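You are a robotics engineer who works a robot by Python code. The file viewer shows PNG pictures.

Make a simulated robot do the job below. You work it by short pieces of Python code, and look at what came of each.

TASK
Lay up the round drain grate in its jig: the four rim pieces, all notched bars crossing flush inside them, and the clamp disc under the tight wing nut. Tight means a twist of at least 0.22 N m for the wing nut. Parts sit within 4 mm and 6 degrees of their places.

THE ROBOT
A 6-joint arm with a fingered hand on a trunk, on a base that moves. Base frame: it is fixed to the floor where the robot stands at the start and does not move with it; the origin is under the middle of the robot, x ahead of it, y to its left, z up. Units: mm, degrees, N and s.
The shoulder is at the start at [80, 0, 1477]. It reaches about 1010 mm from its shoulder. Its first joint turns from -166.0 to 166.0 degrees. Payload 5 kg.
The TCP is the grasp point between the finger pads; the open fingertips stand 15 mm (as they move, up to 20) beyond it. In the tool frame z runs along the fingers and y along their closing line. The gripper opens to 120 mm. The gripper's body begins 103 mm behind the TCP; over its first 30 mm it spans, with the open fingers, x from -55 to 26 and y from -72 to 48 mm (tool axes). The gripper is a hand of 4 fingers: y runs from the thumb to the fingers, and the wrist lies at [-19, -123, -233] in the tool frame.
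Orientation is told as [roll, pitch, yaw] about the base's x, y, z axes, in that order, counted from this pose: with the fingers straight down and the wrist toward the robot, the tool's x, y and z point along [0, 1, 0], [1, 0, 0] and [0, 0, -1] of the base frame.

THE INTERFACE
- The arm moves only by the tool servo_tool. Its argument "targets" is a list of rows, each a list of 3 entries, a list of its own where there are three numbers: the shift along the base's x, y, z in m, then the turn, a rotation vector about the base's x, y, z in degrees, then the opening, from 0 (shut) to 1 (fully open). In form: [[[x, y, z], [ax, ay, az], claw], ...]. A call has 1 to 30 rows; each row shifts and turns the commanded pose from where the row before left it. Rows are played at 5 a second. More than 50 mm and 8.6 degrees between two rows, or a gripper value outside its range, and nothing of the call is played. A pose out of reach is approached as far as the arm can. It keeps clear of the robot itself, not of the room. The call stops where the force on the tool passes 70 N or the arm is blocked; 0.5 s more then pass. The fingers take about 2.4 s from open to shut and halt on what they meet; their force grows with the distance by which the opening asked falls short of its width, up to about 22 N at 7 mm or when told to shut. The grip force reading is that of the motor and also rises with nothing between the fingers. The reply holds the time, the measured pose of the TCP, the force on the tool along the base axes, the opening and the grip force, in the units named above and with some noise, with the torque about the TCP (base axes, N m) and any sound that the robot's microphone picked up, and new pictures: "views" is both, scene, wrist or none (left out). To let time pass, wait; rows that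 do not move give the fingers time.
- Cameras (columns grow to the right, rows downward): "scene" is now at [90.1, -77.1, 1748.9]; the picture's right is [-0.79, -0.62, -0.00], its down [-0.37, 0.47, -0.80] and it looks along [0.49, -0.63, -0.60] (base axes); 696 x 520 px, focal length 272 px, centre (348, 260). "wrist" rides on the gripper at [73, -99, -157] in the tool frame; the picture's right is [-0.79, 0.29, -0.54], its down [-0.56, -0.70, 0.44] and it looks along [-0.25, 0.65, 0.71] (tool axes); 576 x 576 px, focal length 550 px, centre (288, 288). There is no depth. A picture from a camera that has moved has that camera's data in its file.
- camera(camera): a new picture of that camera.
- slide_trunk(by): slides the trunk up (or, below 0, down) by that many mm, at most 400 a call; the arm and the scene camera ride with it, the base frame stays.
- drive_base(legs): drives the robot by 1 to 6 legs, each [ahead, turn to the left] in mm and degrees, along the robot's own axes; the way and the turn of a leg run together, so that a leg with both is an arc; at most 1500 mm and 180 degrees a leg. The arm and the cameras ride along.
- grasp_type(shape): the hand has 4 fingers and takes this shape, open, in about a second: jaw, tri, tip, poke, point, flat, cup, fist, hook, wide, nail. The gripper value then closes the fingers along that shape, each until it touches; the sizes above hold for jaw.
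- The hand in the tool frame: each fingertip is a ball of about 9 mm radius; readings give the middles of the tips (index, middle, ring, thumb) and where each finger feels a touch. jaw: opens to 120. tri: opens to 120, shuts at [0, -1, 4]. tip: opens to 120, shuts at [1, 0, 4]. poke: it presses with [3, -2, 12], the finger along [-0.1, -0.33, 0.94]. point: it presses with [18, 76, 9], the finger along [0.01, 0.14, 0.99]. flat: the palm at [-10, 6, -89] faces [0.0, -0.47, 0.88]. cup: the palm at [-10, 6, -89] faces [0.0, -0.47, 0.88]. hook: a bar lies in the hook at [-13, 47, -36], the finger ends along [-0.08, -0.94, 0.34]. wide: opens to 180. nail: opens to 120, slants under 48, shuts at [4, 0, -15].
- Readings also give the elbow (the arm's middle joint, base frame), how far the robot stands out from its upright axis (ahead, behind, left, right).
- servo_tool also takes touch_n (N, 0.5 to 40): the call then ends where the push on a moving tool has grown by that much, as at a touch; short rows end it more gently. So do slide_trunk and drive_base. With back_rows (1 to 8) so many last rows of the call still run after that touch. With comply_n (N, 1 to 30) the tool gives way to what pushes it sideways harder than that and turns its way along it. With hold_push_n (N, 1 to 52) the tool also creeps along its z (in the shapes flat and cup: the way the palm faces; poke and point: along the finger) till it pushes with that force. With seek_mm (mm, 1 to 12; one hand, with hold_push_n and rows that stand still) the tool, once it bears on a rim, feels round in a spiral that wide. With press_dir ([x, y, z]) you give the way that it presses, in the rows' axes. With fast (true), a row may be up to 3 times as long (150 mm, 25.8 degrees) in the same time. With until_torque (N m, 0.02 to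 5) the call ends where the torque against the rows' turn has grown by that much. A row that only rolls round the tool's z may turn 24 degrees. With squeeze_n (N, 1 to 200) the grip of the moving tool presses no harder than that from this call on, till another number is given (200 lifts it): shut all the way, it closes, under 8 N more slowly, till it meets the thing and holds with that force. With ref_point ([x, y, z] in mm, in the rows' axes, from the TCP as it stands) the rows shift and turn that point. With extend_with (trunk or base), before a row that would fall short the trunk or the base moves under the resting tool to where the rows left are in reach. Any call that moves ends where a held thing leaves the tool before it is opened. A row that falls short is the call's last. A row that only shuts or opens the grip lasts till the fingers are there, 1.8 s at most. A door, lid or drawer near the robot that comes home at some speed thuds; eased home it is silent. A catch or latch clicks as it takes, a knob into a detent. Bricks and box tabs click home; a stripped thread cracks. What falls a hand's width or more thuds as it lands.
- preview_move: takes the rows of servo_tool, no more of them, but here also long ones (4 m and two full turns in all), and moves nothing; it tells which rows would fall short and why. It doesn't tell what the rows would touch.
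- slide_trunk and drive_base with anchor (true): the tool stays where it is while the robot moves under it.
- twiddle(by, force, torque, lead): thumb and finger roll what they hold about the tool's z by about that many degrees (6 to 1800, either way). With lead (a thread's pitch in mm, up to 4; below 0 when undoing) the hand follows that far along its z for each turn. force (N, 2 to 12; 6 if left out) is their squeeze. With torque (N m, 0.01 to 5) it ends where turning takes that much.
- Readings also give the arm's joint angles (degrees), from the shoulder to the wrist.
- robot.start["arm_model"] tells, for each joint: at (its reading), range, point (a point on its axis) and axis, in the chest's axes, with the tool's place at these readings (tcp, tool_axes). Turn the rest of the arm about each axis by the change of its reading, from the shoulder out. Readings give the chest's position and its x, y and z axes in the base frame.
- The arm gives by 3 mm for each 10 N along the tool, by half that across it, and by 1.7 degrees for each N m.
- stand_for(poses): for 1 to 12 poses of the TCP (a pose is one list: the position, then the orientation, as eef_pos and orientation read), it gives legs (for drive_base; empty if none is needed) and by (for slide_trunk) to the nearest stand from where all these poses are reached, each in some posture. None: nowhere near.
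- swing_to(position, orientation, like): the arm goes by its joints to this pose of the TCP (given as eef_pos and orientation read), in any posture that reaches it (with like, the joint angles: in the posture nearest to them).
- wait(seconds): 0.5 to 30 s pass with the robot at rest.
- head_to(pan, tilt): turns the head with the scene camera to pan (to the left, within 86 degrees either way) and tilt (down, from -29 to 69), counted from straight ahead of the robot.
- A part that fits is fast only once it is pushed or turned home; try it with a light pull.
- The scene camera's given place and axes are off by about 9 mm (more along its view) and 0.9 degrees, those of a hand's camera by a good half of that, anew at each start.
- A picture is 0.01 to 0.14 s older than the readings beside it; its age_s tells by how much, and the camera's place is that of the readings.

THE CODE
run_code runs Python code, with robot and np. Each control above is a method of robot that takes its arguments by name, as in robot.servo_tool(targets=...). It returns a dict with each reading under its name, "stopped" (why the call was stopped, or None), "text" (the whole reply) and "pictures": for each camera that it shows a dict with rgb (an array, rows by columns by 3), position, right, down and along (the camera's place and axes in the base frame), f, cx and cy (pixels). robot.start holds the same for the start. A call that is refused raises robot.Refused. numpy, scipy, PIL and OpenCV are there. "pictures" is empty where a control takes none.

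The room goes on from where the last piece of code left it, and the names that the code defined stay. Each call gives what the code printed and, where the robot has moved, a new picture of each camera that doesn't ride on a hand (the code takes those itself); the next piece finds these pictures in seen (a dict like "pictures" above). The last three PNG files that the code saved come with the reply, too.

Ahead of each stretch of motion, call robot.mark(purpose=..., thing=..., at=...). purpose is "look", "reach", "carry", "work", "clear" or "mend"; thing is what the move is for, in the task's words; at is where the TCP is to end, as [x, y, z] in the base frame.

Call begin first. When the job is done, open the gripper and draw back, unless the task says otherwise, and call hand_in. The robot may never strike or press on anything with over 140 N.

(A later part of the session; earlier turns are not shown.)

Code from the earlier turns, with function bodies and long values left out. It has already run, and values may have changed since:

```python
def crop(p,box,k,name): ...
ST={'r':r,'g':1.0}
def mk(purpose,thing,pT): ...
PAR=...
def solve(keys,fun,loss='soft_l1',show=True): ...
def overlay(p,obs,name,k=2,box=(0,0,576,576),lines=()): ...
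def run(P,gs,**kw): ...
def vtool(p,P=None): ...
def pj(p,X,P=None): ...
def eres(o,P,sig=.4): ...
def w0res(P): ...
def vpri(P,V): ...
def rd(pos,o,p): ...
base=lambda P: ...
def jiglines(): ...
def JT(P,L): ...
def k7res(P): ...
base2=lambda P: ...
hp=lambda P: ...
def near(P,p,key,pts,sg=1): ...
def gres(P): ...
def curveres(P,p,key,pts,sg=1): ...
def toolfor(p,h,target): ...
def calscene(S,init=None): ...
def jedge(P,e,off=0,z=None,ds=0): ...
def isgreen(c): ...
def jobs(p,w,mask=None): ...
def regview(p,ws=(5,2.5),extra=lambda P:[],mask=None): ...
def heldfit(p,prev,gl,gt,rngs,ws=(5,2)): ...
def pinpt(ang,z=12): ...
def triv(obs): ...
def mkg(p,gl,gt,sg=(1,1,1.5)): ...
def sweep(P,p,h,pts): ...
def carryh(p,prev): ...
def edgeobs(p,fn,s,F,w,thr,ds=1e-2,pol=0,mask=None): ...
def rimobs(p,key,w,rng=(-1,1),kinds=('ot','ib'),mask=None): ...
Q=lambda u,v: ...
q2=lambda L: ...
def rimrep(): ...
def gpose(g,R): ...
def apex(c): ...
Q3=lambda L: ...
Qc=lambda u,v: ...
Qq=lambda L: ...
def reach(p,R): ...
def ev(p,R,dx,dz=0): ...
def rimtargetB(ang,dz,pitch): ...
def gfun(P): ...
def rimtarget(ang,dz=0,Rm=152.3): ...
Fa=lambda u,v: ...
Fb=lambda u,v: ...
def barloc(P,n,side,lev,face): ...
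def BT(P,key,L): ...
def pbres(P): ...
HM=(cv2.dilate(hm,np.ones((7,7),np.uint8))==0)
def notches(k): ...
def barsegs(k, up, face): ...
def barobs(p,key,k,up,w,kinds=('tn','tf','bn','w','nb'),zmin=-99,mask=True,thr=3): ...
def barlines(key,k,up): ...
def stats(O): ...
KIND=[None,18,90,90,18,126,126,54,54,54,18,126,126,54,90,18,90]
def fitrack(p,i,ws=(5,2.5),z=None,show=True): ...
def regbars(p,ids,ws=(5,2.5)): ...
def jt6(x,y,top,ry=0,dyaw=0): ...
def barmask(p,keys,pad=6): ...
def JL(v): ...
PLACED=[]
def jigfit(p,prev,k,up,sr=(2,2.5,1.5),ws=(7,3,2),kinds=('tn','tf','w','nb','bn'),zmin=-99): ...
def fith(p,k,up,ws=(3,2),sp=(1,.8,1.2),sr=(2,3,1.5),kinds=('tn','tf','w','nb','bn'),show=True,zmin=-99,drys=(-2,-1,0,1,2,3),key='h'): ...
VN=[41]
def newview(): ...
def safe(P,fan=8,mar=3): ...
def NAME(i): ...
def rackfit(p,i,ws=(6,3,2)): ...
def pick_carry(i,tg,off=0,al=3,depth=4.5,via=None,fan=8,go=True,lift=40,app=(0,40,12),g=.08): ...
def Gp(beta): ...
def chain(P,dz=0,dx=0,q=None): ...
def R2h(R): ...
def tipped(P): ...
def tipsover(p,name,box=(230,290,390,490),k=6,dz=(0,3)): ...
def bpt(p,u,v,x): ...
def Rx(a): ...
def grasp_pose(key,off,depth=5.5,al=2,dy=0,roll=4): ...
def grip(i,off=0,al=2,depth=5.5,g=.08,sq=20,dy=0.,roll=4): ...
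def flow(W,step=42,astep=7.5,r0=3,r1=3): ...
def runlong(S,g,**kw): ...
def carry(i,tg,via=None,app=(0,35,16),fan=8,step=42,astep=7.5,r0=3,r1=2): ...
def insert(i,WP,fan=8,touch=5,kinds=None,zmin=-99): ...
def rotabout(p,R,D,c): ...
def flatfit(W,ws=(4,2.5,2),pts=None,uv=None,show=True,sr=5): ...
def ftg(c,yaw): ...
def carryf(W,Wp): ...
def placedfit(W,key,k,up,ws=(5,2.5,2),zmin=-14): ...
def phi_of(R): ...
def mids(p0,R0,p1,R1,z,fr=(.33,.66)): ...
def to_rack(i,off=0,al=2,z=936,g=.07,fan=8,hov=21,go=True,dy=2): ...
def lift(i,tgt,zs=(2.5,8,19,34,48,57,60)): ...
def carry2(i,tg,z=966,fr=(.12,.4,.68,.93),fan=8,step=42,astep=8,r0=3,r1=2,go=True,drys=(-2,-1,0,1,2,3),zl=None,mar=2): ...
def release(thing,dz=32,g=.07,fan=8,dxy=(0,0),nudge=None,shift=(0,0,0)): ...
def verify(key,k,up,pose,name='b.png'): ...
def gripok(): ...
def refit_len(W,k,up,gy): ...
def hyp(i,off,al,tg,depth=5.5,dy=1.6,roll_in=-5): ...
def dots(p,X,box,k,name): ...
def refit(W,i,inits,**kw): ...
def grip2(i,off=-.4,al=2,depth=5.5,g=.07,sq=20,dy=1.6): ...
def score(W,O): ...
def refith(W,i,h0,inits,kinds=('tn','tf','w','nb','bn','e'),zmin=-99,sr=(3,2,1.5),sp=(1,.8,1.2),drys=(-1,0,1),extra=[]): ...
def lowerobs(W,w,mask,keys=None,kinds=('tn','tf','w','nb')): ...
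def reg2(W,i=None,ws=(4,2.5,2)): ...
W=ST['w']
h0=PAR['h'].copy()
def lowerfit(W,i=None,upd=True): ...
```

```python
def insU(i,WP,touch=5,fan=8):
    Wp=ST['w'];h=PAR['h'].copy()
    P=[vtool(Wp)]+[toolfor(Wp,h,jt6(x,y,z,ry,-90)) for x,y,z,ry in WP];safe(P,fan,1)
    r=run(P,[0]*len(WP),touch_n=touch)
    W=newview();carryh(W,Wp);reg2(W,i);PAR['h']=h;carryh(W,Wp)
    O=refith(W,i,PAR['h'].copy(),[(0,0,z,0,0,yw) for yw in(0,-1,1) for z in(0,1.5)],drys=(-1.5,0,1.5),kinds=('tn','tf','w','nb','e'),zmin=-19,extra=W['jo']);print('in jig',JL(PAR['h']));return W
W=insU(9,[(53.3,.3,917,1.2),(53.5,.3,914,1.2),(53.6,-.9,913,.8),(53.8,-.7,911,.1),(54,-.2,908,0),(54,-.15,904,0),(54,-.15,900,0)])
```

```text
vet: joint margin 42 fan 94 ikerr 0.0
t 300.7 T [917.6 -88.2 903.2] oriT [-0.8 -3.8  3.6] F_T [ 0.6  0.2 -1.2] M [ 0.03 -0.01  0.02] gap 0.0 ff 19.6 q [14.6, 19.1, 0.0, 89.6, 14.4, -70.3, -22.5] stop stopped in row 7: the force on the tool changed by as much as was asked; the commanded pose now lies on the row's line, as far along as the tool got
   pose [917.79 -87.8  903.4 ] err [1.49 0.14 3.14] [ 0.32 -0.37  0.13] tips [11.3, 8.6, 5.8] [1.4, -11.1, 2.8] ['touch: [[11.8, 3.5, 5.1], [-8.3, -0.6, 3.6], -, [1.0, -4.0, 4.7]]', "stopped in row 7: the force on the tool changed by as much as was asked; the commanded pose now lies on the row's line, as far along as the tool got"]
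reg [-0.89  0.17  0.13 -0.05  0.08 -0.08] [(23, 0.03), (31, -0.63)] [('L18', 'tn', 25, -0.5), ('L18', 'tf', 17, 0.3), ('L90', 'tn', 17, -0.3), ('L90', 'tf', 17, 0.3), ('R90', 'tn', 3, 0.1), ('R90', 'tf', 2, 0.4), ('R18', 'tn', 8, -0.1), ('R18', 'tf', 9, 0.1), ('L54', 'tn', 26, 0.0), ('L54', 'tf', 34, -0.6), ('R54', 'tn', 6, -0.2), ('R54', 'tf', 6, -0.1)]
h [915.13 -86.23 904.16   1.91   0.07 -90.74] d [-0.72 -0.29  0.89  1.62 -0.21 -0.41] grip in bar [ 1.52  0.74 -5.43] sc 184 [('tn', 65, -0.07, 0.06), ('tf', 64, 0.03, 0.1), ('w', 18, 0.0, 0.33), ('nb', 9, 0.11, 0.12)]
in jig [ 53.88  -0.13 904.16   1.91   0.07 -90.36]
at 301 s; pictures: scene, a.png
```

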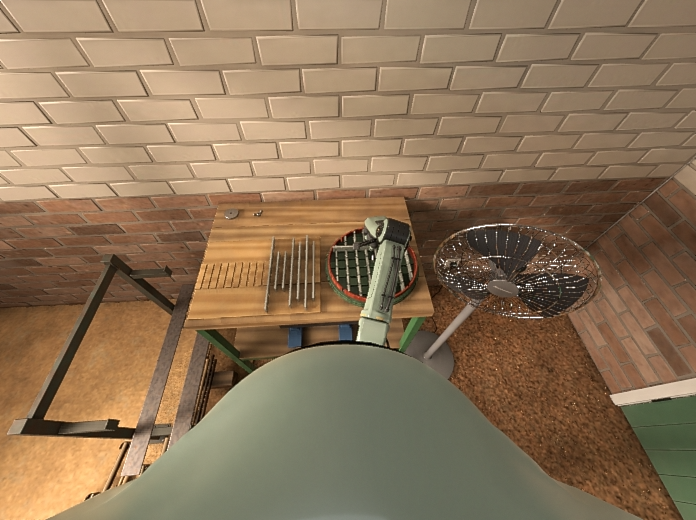

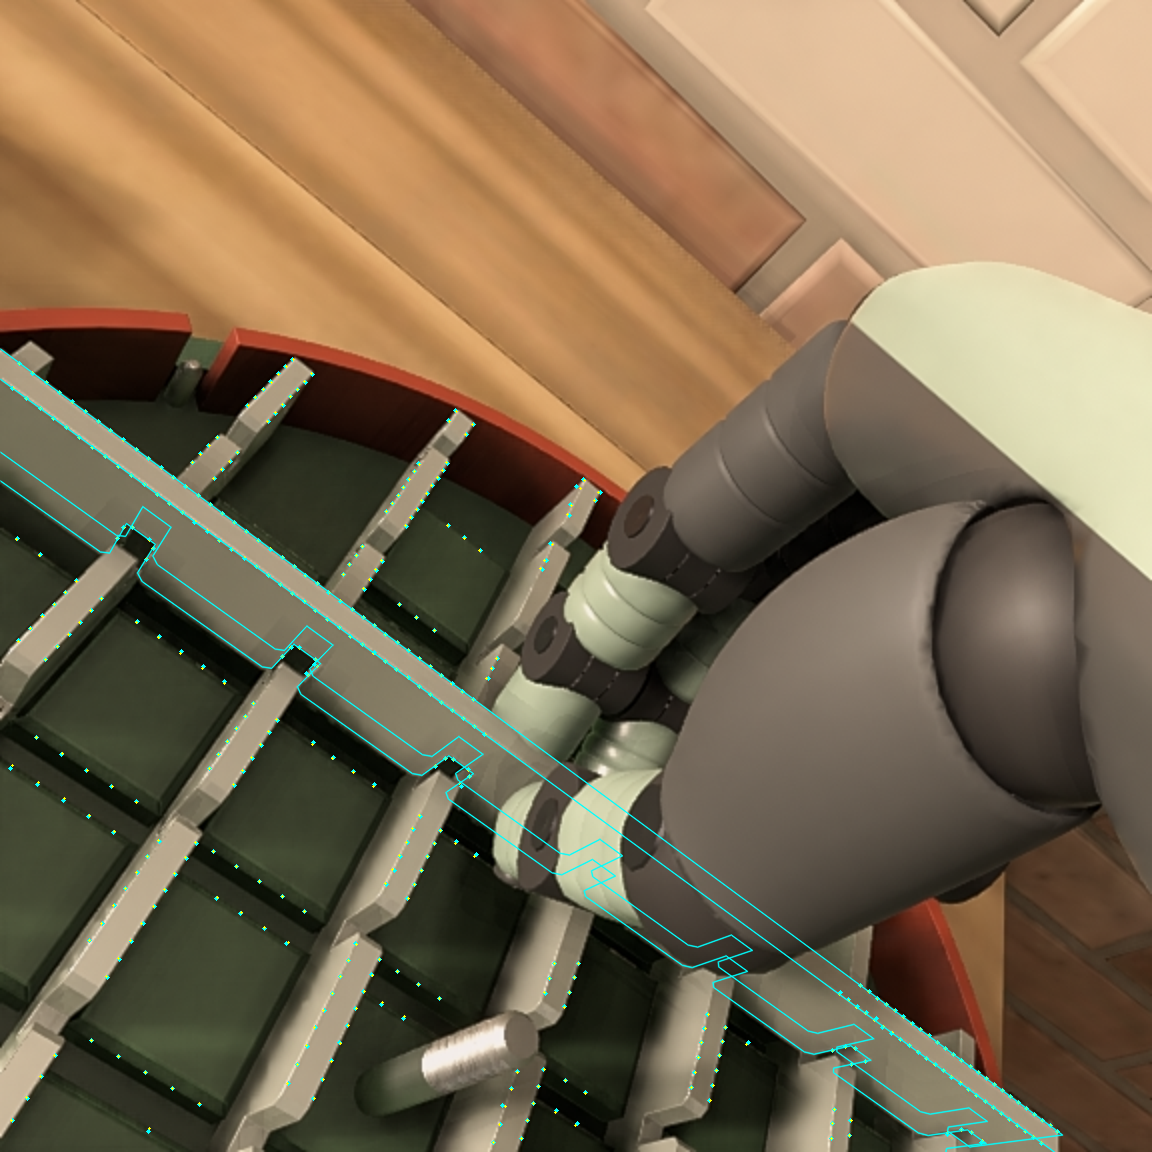

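```python
def relU(i,g=.07,dz=18,fix=None,fan=8):
    Wp=ST['w'];p0,R0=vtool(Wp);P=[(p0,R0)];gs=[]
    if fix is not None: p0,R0=toolfor(Wp,PAR['h'],fix);P+=[(p0,R0)];gs+=[0]
    P+=[(p0,R0),(p0+[0,0,dz*.4],R0),(p0+[0,0,dz],R0)];gs+=[g]*3
    safe(P,fan,1);mk('clear',NAME(i),P[-1][0]);return run(P,gs)
def verifyU(key,k,x,name='b.png',tops=(888.7,892,896,899,901.5,904)):
    W=newview();PAR['h']=jt6(x,0,895,0,-90);hm=HM>0
    best=None
    i=KIND.index(k);reg2(W,i)
    for top in tops:
      for ry in(0,-2,2):
        b0=jt6(x,0,top,ry,-90);PAR[key]=b0.copy()
        for w in(5,3,2):
            O=barobs(W,key,k,False,w,('tn','tf','e'),zmin=-8)
            solve([key],lambda P:[eres(o,P) for o in O]+[(P[key]-b0)/[.35,.3,4,1,2,.15]],show=False)
        sc=score(W,O)-.5*(((PAR[key]-b0)[[0,5]]/[.35,.15])**2).sum()
        if best is None or sc>best[0]:best=(sc,PAR[key].copy(),O)
    PAR[key]=best[1];print(key,JL(PAR[key]),'sc %.0f'%best[0],stats(best[2]))
    overlay(W,best[2],name,2);return W
r=relU(9,fix=jt6(53.9,-.15,904,0,-90)+[0,0,0,1,0,0])
W=verifyU('U+54',54,54)
```

```text
vet: joint margin 41 fan 94 ikerr 0.0
t 302.7 T [915.6 -87.5 920.1] oriT [-1.3 -2.7  4. ] F_T [-0.4 -0.7 -0.8] M [-0.    0.01 -0.02] gap 9.6 ff 0.0 q [14.4, 20.1, 0.0, 91.4, 13.7, -74.0, -22.1] stop None
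   pose [916.   -87.3  920.26] err [-0.92  0.34 -1.08] [-0.36  0.07  0.19] tips [10.5, 13.2, 4.7] [0.1, -13.6, 3.1] []
reg [ 0.04  0.37  0.44 -0.04  0.05 -0.03] [(23, 0.01), (27, 0.62)] [('L18', 'tn', 29, -0.3), ('L18', 'tf', 26, 0.0), ('L90', 'tn', 18, -0.4), ('L90', 'tf', 17, 0.1), ('R90', 'tn', 1, -0.1), ('R90', 'tf', 1, 0.2), ('R18', 'tn', 9, -0.0), ('R18', 'tf', 9, 0.1), ('L126', 'tn', 3, 0.2), ('R126', 'tn', 2, 0.0), ('R126', 'tf', 2, -0.4), ('L54', 'tn', 28, 0.1), ('L54', 'tf', 33, -0.5), ('R54', 'tn', 4, -0.1), ('R54', 'tf', 4, -0.1)]
U+54 [ 53.96  -0.   888.17   0.37  -0.1  -90.01] sc 124 [('tn', 68, -0.08, 0.1), ('tf', 68, 0.22, 0.06)]
at 303 s; pictures: scene, b.png
```

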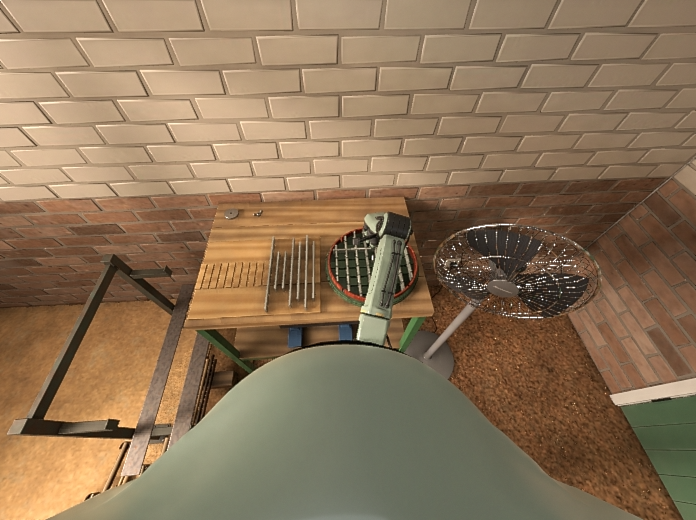

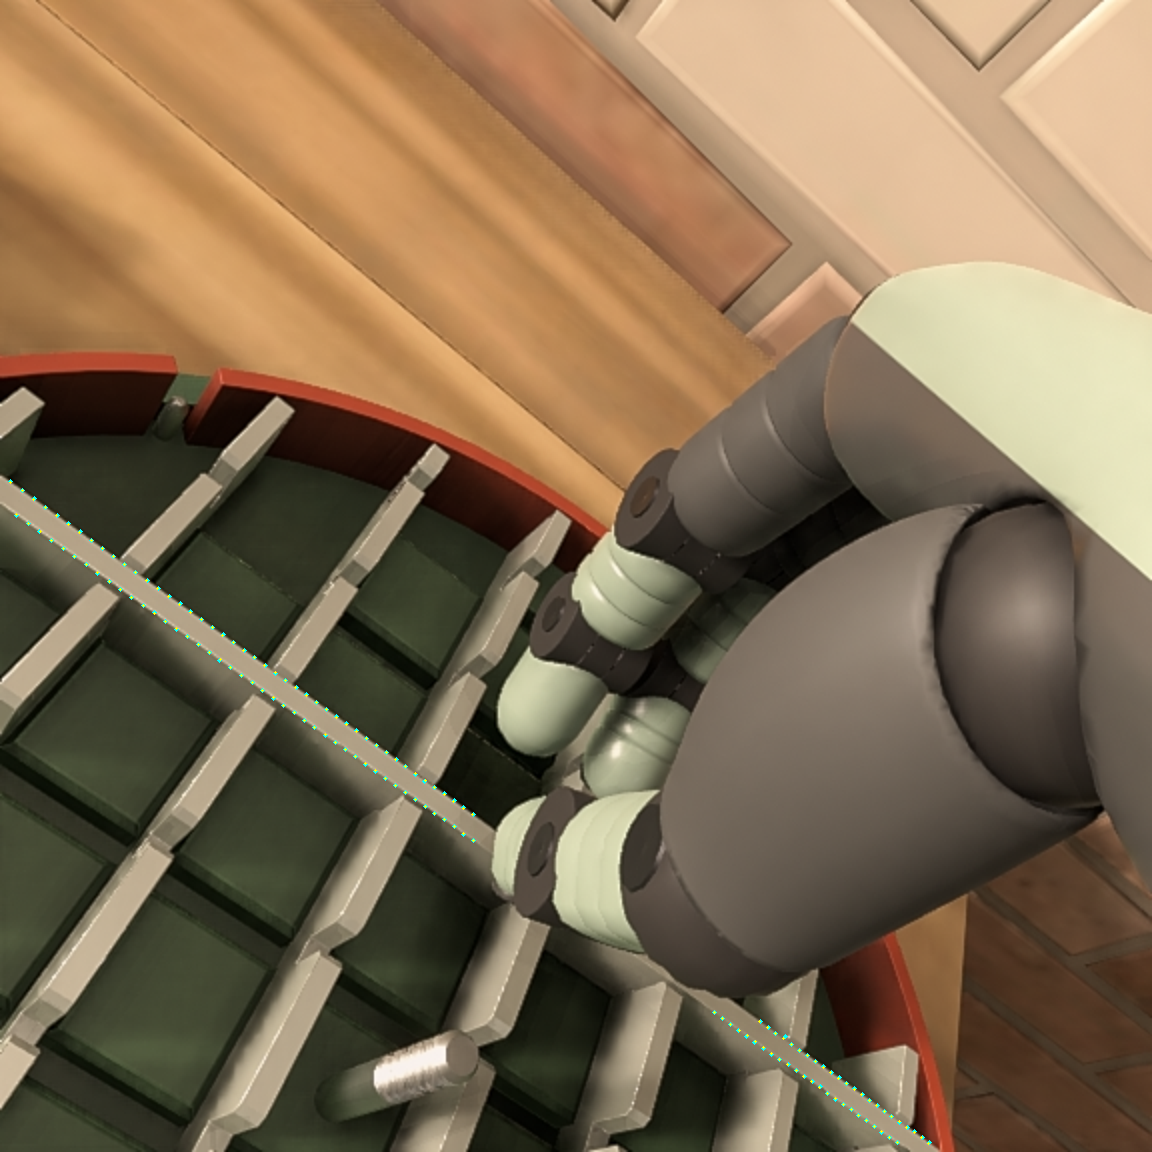

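```python
PLACED.append(('U+54',54));PAR['U+54']=jt6(54,0,888.7,0,-90)
W=to_rack(10,off=19,al=2,z=936,dy=1.5)
```

```text
vet: joint margin 21 fan 101 ikerr 0.0
13
t 305.6 T [867.7 272.4 904.8] oriT [-1.8  0.2 89.5] F_T [ 0.3  0.4 -0.3] M [ 0.04 -0.01  0.  ] gap 9.6 ff 0.0 q [-14.1, 31.2, 0.0, 71.8, 35.8, -92.9, -74.8] stop None
   pose [866.59 272.95 904.67] err [ 0.31 -0.92  0.18] [-0.19  0.28 -0.12] tips [10.5, 13.2, 4.7] [-0.5, -13.5, 3.2] []
b10 [848.87 271.46 884.28   0.6    0.01  -0.31] d [ 1.44  0.16 -0.02  0.6   0.01  0.08] sc 196 [('tn', 61, -0.08, 0.04), ('tf', 60, 0.06, 0.09), ('e', 5, -0.16, 0.13), ('w', 16, 0.07, 0.2), ('nb', 7, 0.14, 0.24)]
at 306 s; pictures: scene, a.png
```

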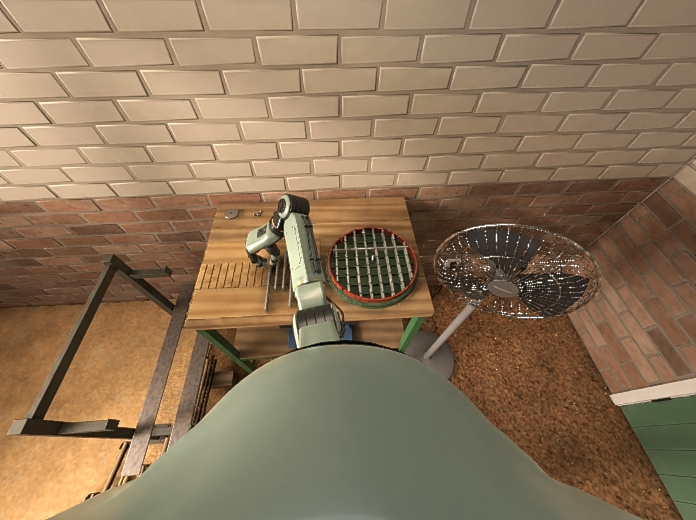

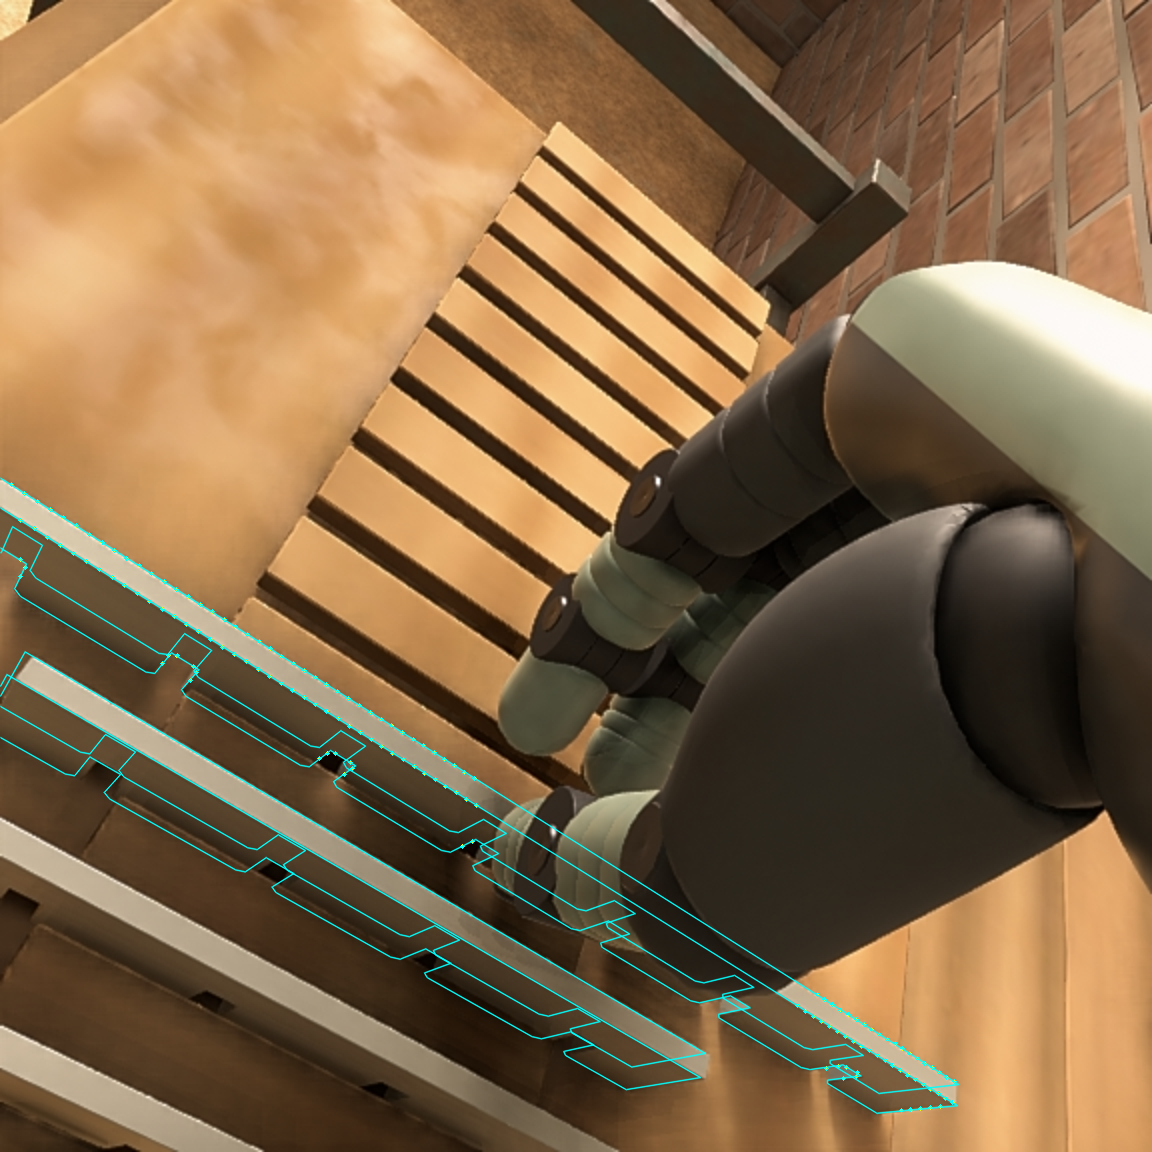

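```python
def lift2(i,tgt,zs=(2.5,8,19,34,48,57,60),drys=(-1.5,0,1.5)):
    Wp=ST['w'];p0,R0=vtool(Wp);mk('carry',NAME(i),tgt)
    P=[(p0,R0)]+[(p0+[0,0,z],R0) for z in zs];safe(P,8,1)
    r=run(P,[0]*len(zs));W=newview()
    assert r['stopped'] is None
    carryh(W,Wp);h0=PAR['h'].copy();rx=-4.7-h0[3]
    refith(W,i,h0,[(0,-rx*.3,0,rx,0,yw) for yw in(0,-1.3,-2.6,1.3,2.6)],drys=drys);return W
W=grip2(10,off=19,dy=1.5,depth=5.8);gripok()
W=lift2(10,JT(PAR,[18,-19,30]),drys=(-5,-4,-3,-2,-1,0));gripok()
```

```text
vet: joint margin 22 fan 329 ikerr 0.0
t 307.8 T [866.8 273.9 882.6] oriT [-2.2 -0.3 89.5] F_T [ 0.6 -0.5  0.8] M [-0.05 -0.   -0.01] gap 1.6 ff 20.1 q [-14.0, 30.8, 0.0, 68.7, 36.2, -89.5, -77.3] stop None
   pose [867.38 274.41 883.09] err [-0.35  0.29 -0.1 ] [ 0.33 -0.24 -0.18] tips [11.1, 8.2, 4.4] [0.2, -10.0, 3.2] ['touch: [[10.7, 1.7, 3.9], [-11.5, 2.6, 3.6], -, [-0.1, -3.2, 4.1]]']
[[11.1, 8.2, 4.4], [-10.7, 8.4, 4.0], [-33.3, -7.8, -71.3], [0.2, -10.0, 3.2]]
h [847.75 274.57 884.45  -5.55   0.17  -0.25] d [-1.12  3.11  0.17 -6.14  0.16  0.06] grip in bar [19.82 -0.66 -6.1 ] sc 180 [('tn', 58, -0.03, 0.04), ('tf', 56, -0.07, 0.1), ('e', 6, -0.1, 0.12), ('w', 14, 0.07, 0.28), ('nb', 6, 0.28, 0.32)]
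vet: joint margin 18 fan 328 ikerr 0.0
t 309.7 T [868.2 273.9 943.3] oriT [-2.3 -0.4 89.4] F_T [-0.5 -0.6 -2.3] M [-0.05 -0.07 -0.02] gap 1.6 ff 19.8 q [-14.1, 32.1, 0.0, 76.7, 36.5, -96.9, -71.8] stop None
   pose [868.01 274.65 943.31] err [0.63 0.24 0.21] [ 0.07 -0.09 -0.05] tips [11.6, 7.9, 3.6] [0.2, -10.0, 3.2] ['touch: [[11.8, 1.9, 4.0], [-11.3, 1.6, 4.2], -, [0.1, -3.2, 3.6]]']
h [847.82 274.97 943.94  -5.12  -0.98  -0.59] d [-0.56  0.15 -0.7   0.36 -1.06 -0.28] grip in bar [20.29 -0.79 -5.77] sc 238 [('tn', 59, -0.05, 0.04), ('tf', 57, 0.0, 0.13), ('w', 21, 0.05, 0.24), ('nb', 8, 0.7, 0.07), ('bn', 41, 0.1, 0.1), ('e', 8, -0.07, 0.01)]
at 310 s; pictures: scene, a.png
```

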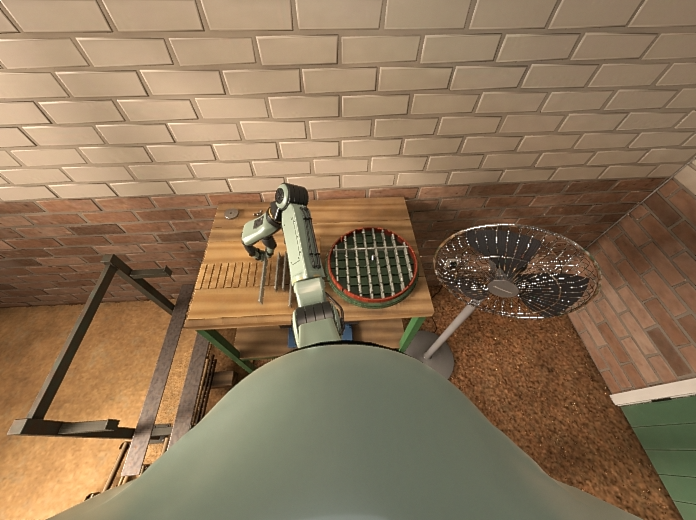

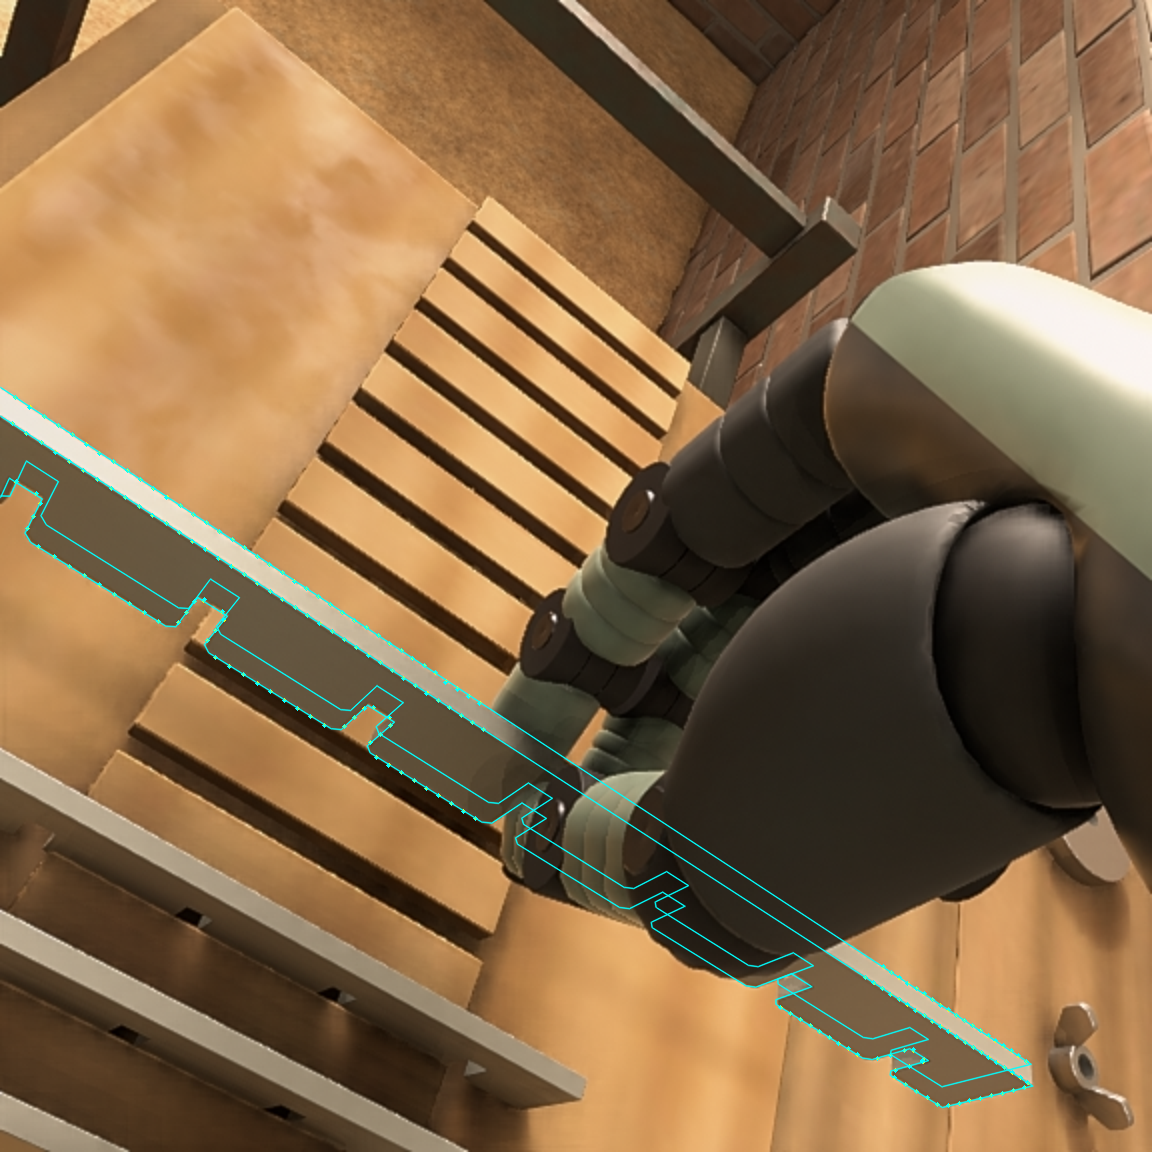

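```python
Wnut1=ST['w']
def carryU(i,tg,z=948,fr=(.12,.4,.68,.96),zl=944,fan=8,drys=(-2,-1,0,1),step=42):
    Wg=ST['w'];pc,Rg=vtool(Wg);pt,Rt=toolfor(Wg,PAR['h'],tg)
    M=mids(pc,Rg,pt,Rt,z,fr);M[0][0][2]=(pc[2]+z)/2;M[-1][0][2]=zl
    S=flow([(pc,Rg)]+M+[(pt,Rt)],step,8,3,2)
    safe(S,fan,2);print(len(S))
    r=runlong(S,0);W=newview()
    assert r['stopped'] is None
    h=PAR['h'].copy();carryh(W,Wg);reg2(W,i);PAR['h']=h;carryh(W,Wg)
    refith(W,i,PAR['h'].copy(),[(0,0,0,0,0,yw) for yw in(0,-1.2,1.2,-2.4)],drys=drys,extra=W['jo']);print('in jig',JL(PAR['h']));return W
W=carryU(10,jt6(18,0,925,0,-90),drys=(-3,-2,-1,0));gripok()
```

```text
vet: joint margin 18 fan 93 ikerr 0.0
15
t 313.0 T [ 879.9 -105.5  924.1] oriT [-1.1 -5.2 -0.1] F_T [-0.2  1.3 -1.9] M [-0.08  0.01 -0.04] gap 1.6 ff 20.1 q [17.3, 14.4, 0.0, 99.5, 13.6, -74.0, -20.5] stop None
   pose [ 879.34 -105.5   923.94] err [ 0.27  0.54 -0.08] [0.19 0.4  0.29] tips [11.6, 7.9, 3.6] [0.2, -10.0, 3.2] ['touch: [[11.5, 2.3, 3.9], [-10.8, 1.8, 3.7], -, [-0.3, -2.9, 4.1]]']
reg [-0.66 -0.61  0.53 -0.03  0.14 -0.02] [(34, 0.0), (39, -0.77)] [('L18', 'tn', 36, 0.2), ('L18', 'tf', 41, -0.2), ('L90', 'tn', 16, -0.5), ('L90', 'tf', 16, 0.1), ('R90', 'tn', 9, -0.3), ('R90', 'tf', 9, 0.0), ('R18', 'tn', 20, -0.3), ('R18', 'tf', 16, -0.0), ('R126', 'tn', 5, -0.3), ('R126', 'tf', 4, -0.2), ('L54', 'tn', 32, 0.7), ('L54', 'tf', 35, -0.8), ('R54', 'tn', 10, -0.2), ('R54', 'tf', 9, -0.2), ('U+54', 'tf', 23, -0.5)]
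h [878.63 -85.71 925.26  -0.01  -0.55 -90.44] d [-0.13  0.22 -0.25  0.53 -0.71 -0.33] grip in bar [20.44 -0.59 -5.77] sc 201 [('tn', 59, -0.22, 0.06), ('tf', 57, 0.17, 0.05), ('w', 18, 0.17, 0.47), ('nb', 8, 0.74, 0.13), ('bn', 39, -0.07, 0.08), ('e', 8, -0.12, 0.09)]
in jig [ 17.39   0.15 925.26  -0.01  -0.55 -90.06]
at 313 s; pictures: scene, a.png
```

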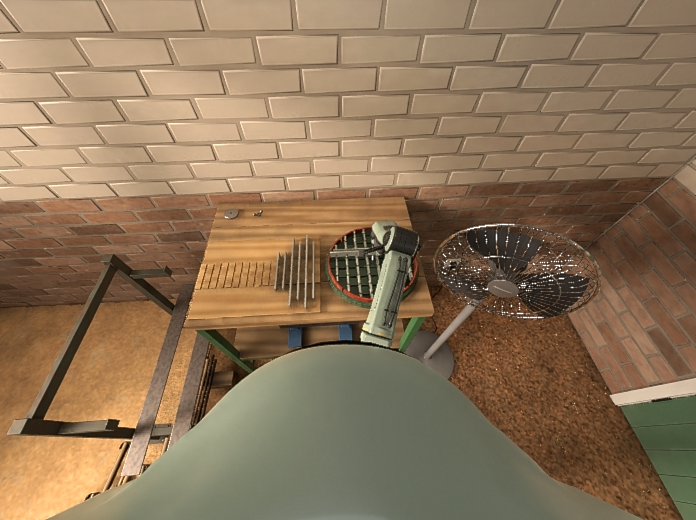

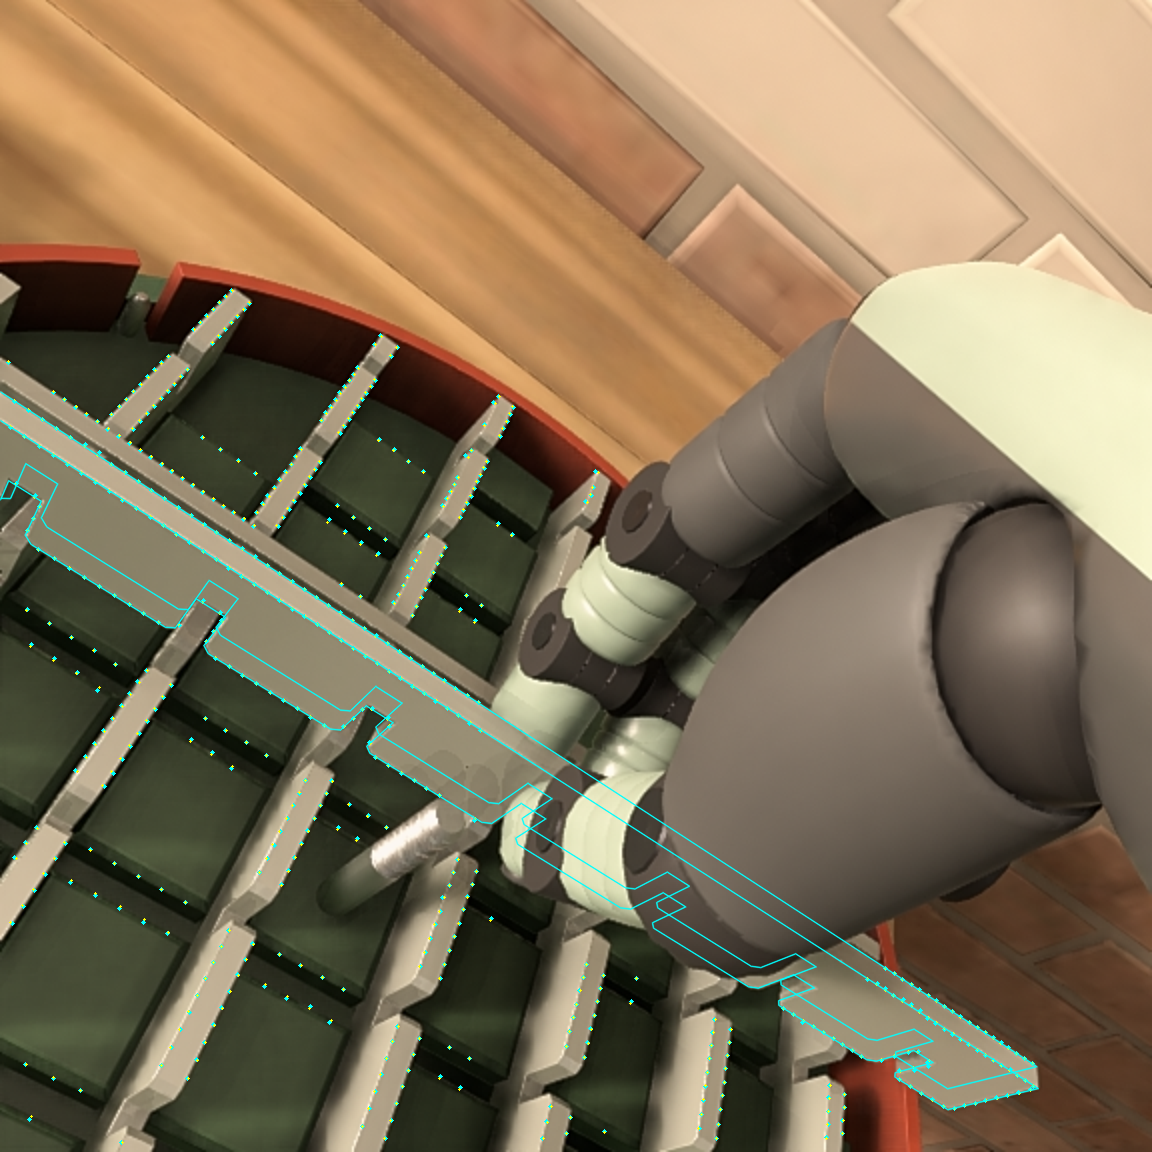

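```python
W=insU(10,[(18,-.4,917.5,-1.2),(18,-.4,914,-1.2),(18,.7,913,-.8),(18,.5,911,-.1),(18,0,908,0),(18,-.1,905,0)])
```

```text
vet: joint margin 41 fan 83 ikerr 0.0
t 314.5 T [ 879.8 -107.   904.8] oriT [-0.6 -5.6 -0.1] F_T [-0.3  0.5  0.8] M [-0.05  0.05  0.  ] gap 1.5 ff 20.5 q [17.7, 13.6, 0.0, 97.1, 14.7, -70.7, -21.5] stop None
   pose [ 879.81 -106.55  905.11] err [ 0.5 -0.2  1.1] [-0.01 -0.58  0.  ] tips [11.6, 7.9, 3.6] [0.2, -10.0, 3.2] ['touch: [[12.1, 2.5, 3.8], [-11.8, 1.7, 3.9], -, [0.5, -4.6, 4.6]]']
reg [-0.42  0.2   0.4   0.02  0.15 -0.08] [(25, 0.0), (34, -0.98)] [('L18', 'tn', 36, 0.4), ('L18', 'tf', 42, -0.2), ('L90', 'tn', 19, -0.5), ('L90', 'tf', 19, 0.1), ('R90', 'tn', 6, -0.3), ('R90', 'tf', 6, -0.0), ('R18', 'tn', 15, -0.1), ('R18', 'tf', 12, 0.1), ('L126', 'tn', 3, 0.7), ('R126', 'tn', 3, -0.2), ('R126', 'tf', 2, 0.0), ('L54', 'tn', 35, 0.3), ('L54', 'tf', 38, -0.8), ('R54', 'tn', 8, -0.3), ('R54', 'tf', 7, -0.2), ('U+54', 'tn', 48, -1.0), ('U+54', 'tf', 48, -0.5)]
h [878.93 -86.48 906.96   1.08   0.09 -90.44] d [-0.41 -0.52  0.47  0.66  0.08  0.01] grip in bar [19.93 -0.27 -6.21] sc 167 [('tn', 59, -0.15, 0.05), ('tf', 58, 0.06, 0.05), ('w', 15, 0.12, 0.35), ('nb', 8, 0.3, 0.03), ('e', 6, -0.23, 0.29)]
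in jig [ 17.69  -0.63 906.96   1.08   0.09 -90.07]
at 315 s; pictures: scene, a.png
```

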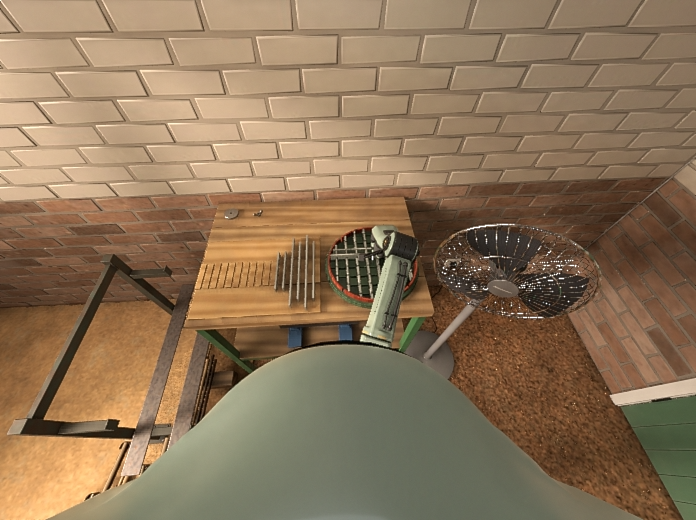

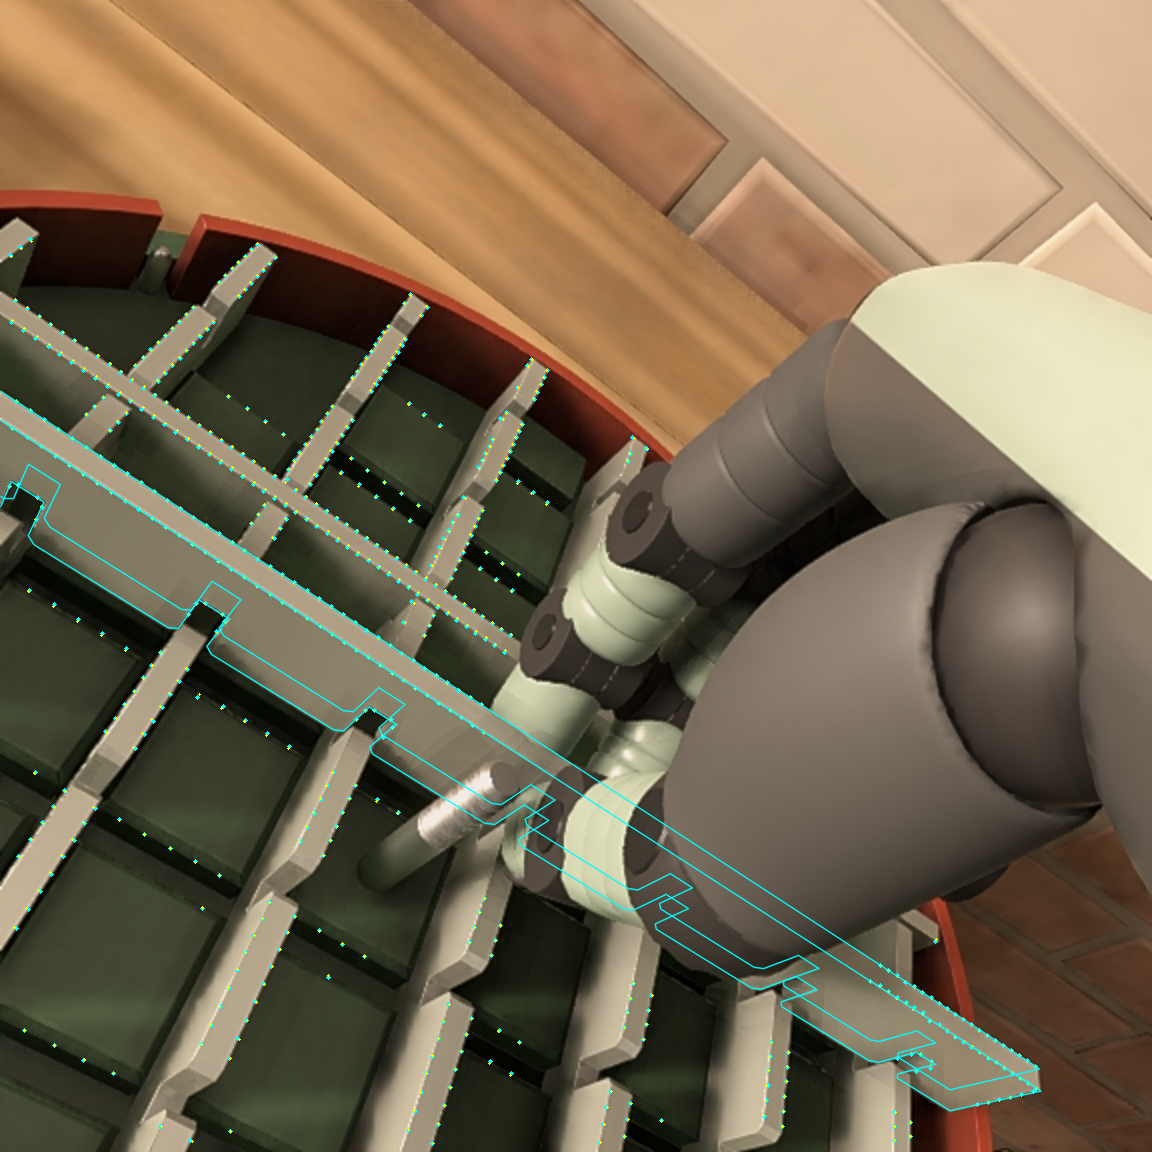

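```python
r=relU(10,dz=28,fix=jt6(17.9,-.2,907.3,0,-90)+[0,0,0,.7,0,0])
W=verifyU('U+18',18,18)
```

```text
vet: joint margin 39 fan 83 ikerr 0.0
t 316.4 T [ 880.1 -106.5  931.4] oriT [-0.6 -5.  -0.1] F_T [ 0.8 -0.3 -0.6] M [-0.04  0.05  0.01] gap 7.9 ff 0.1 q [17.5, 15.0, 0.0, 100.0, 14.1, -75.2, -20.2] stop None
   pose [ 880.18 -105.71  931.69] err [ 0.58  0.21 -2.18] [ 0.08 -0.03 -0.01] tips [11.4, 12.4, 5.0] [-0.1, -13.7, 2.3] []
reg [-0.18  0.02  0.39  0.03  0.11 -0.06] [(19, 0.01), (28, -0.81)] [('L18', 'tn', 35, 0.3), ('L18', 'tf', 42, -0.1), ('L90', 'tn', 22, -0.4), ('L90', 'tf', 22, 0.2), ('R90', 'tn', 5, -0.2), ('R90', 'tf', 4, 0.1), ('R18', 'tn', 21, 0.0), ('R18', 'tf', 12, 0.1), ('R126', 'tn', 2, -0.4), ('R126', 'tf', 4, 0.1), ('L54', 'tn', 33, 0.3), ('L54', 'tf', 36, -0.7), ('R54', 'tn', 6, -0.0), ('R54', 'tf', 5, -0.1), ('U+54', 'tn', 48, -0.8), ('U+54', 'tf', 49, -0.4)]
U+18 [ 18.92   0.13 897.64  -2.7    0.45 -89.69] sc 78 [('tn', 62, 0.2, 0.2), ('tf', 60, -0.47, 0.1), ('e', 2, -0.26, 0.61)]
at 316 s; pictures: scene, b.png
```

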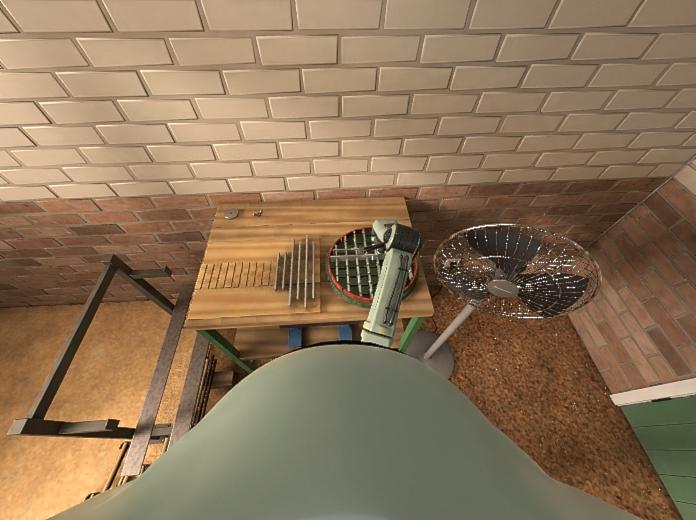

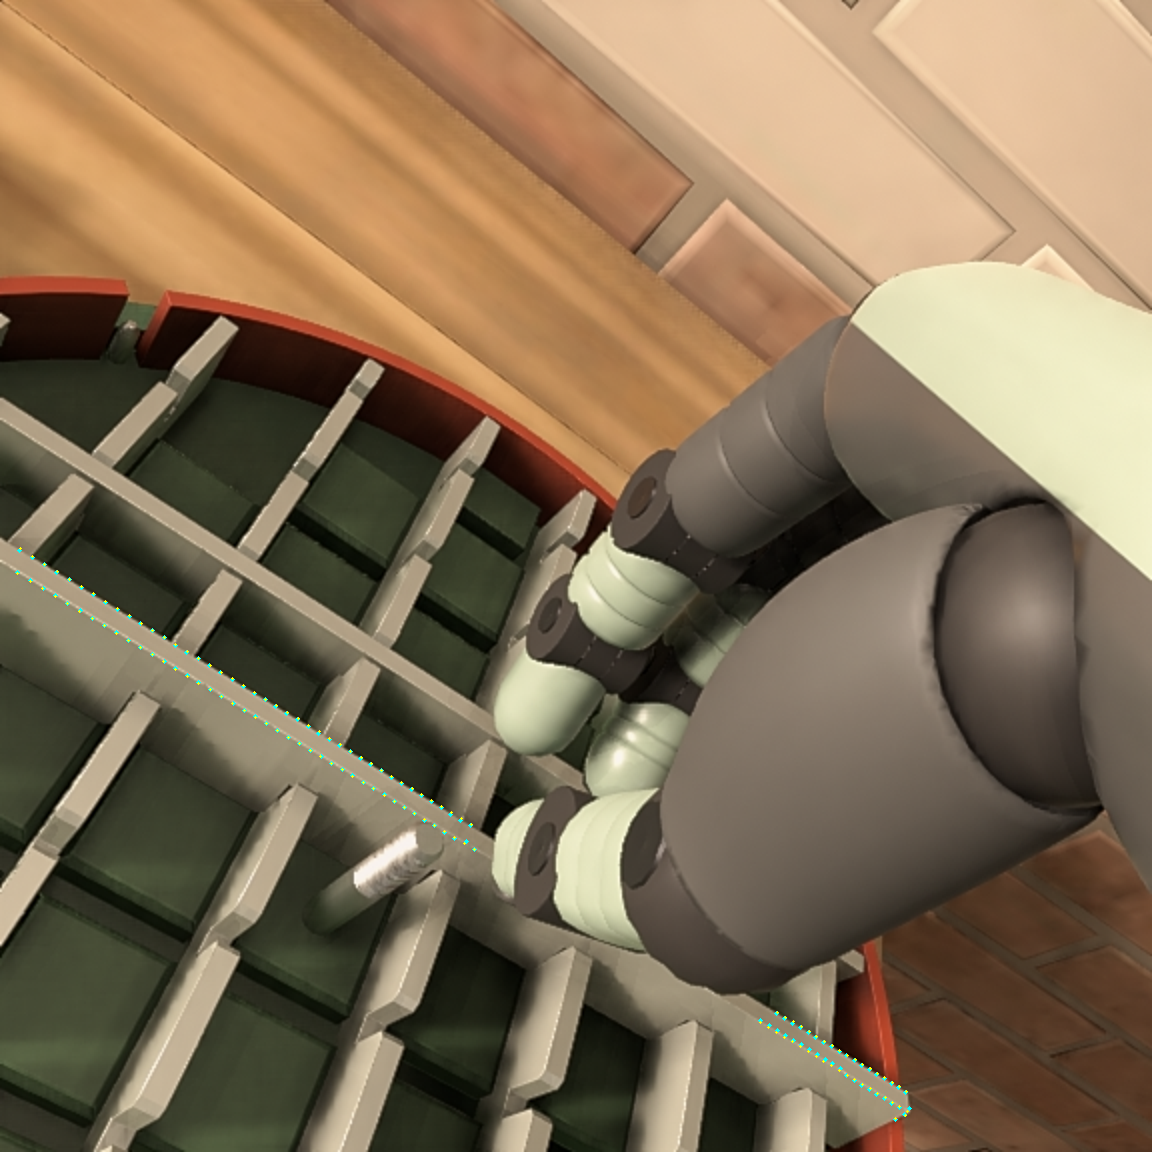

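```python
W=ST['w'];key='U+18';best=[]
for rx in(0,-5,-10,-15):
  for top in(896,898,900):
    b0=jt6(18-rx*.2,0,top,0,-90)+[0,0,0,rx,0,0];PAR[key]=b0.copy()
    for w in(5,3,2):
        O=barobs(W,key,18,False,w,('tn','tf','e','bn'),zmin=-99)
        solve([key],lambda P:[eres(o,P) for o in O]+[(P[key]-b0)/[3,.5,4,5,2,.4]],show=False)
    best.append((score(W,O),PAR[key].copy(),O))
best.sort(key=lambda b:-b[0])
for b in best[:5]:print(round(b[0]),JL(b[1]),stats(b[2]))
PAR[key]=best[0][1]
overlay(W,best[0][2],'a.png',2,lines=barlines(key,18,False))
crop(W,(0,240,260,480),4.5,'b.png');crop(W,(300,440,480,576),6,'c.png')
```

```text
143 [ 19.95   0.08 895.9  -10.26   0.07 -89.92] [('tn', 62, -9.49, 0.82), ('tf', 62, -6.98, 0.61), ('e', 7, 0.46, 2.74), ('bn', 48, -0.19, 0.87)]
143 [ 19.99   0.08 895.83 -10.27   0.05 -89.94] [('tn', 62, -9.49, 0.82), ('tf', 62, -6.98, 0.61), ('e', 7, 0.46, 2.74), ('bn', 48, -0.19, 0.86)]
142 [ 19.99   0.06 895.83 -10.34   0.06 -89.93] [('tn', 62, -9.49, 0.82), ('tf', 62, -6.98, 0.61), ('e', 7, 0.45, 2.74), ('bn', 48, -0.21, 0.89)]
142 [ 20.     0.06 895.81 -10.33   0.05 -89.94] [('tn', 62, -9.49, 0.82), ('tf', 62, -6.98, 0.61), ('e', 7, 0.45, 2.74), ('bn', 48, -0.21, 0.89)]
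142 [ 20.16   0.02 895.56 -10.41  -0.02 -89.99] [('tn', 62, -9.49, 0.82), ('tf', 62, -6.98, 0.61), ('e', 7, 0.44, 2.73), ('bn', 48, -0.21, 0.89)]
at 316 s; pictures: a.png, b.png, c.png
```

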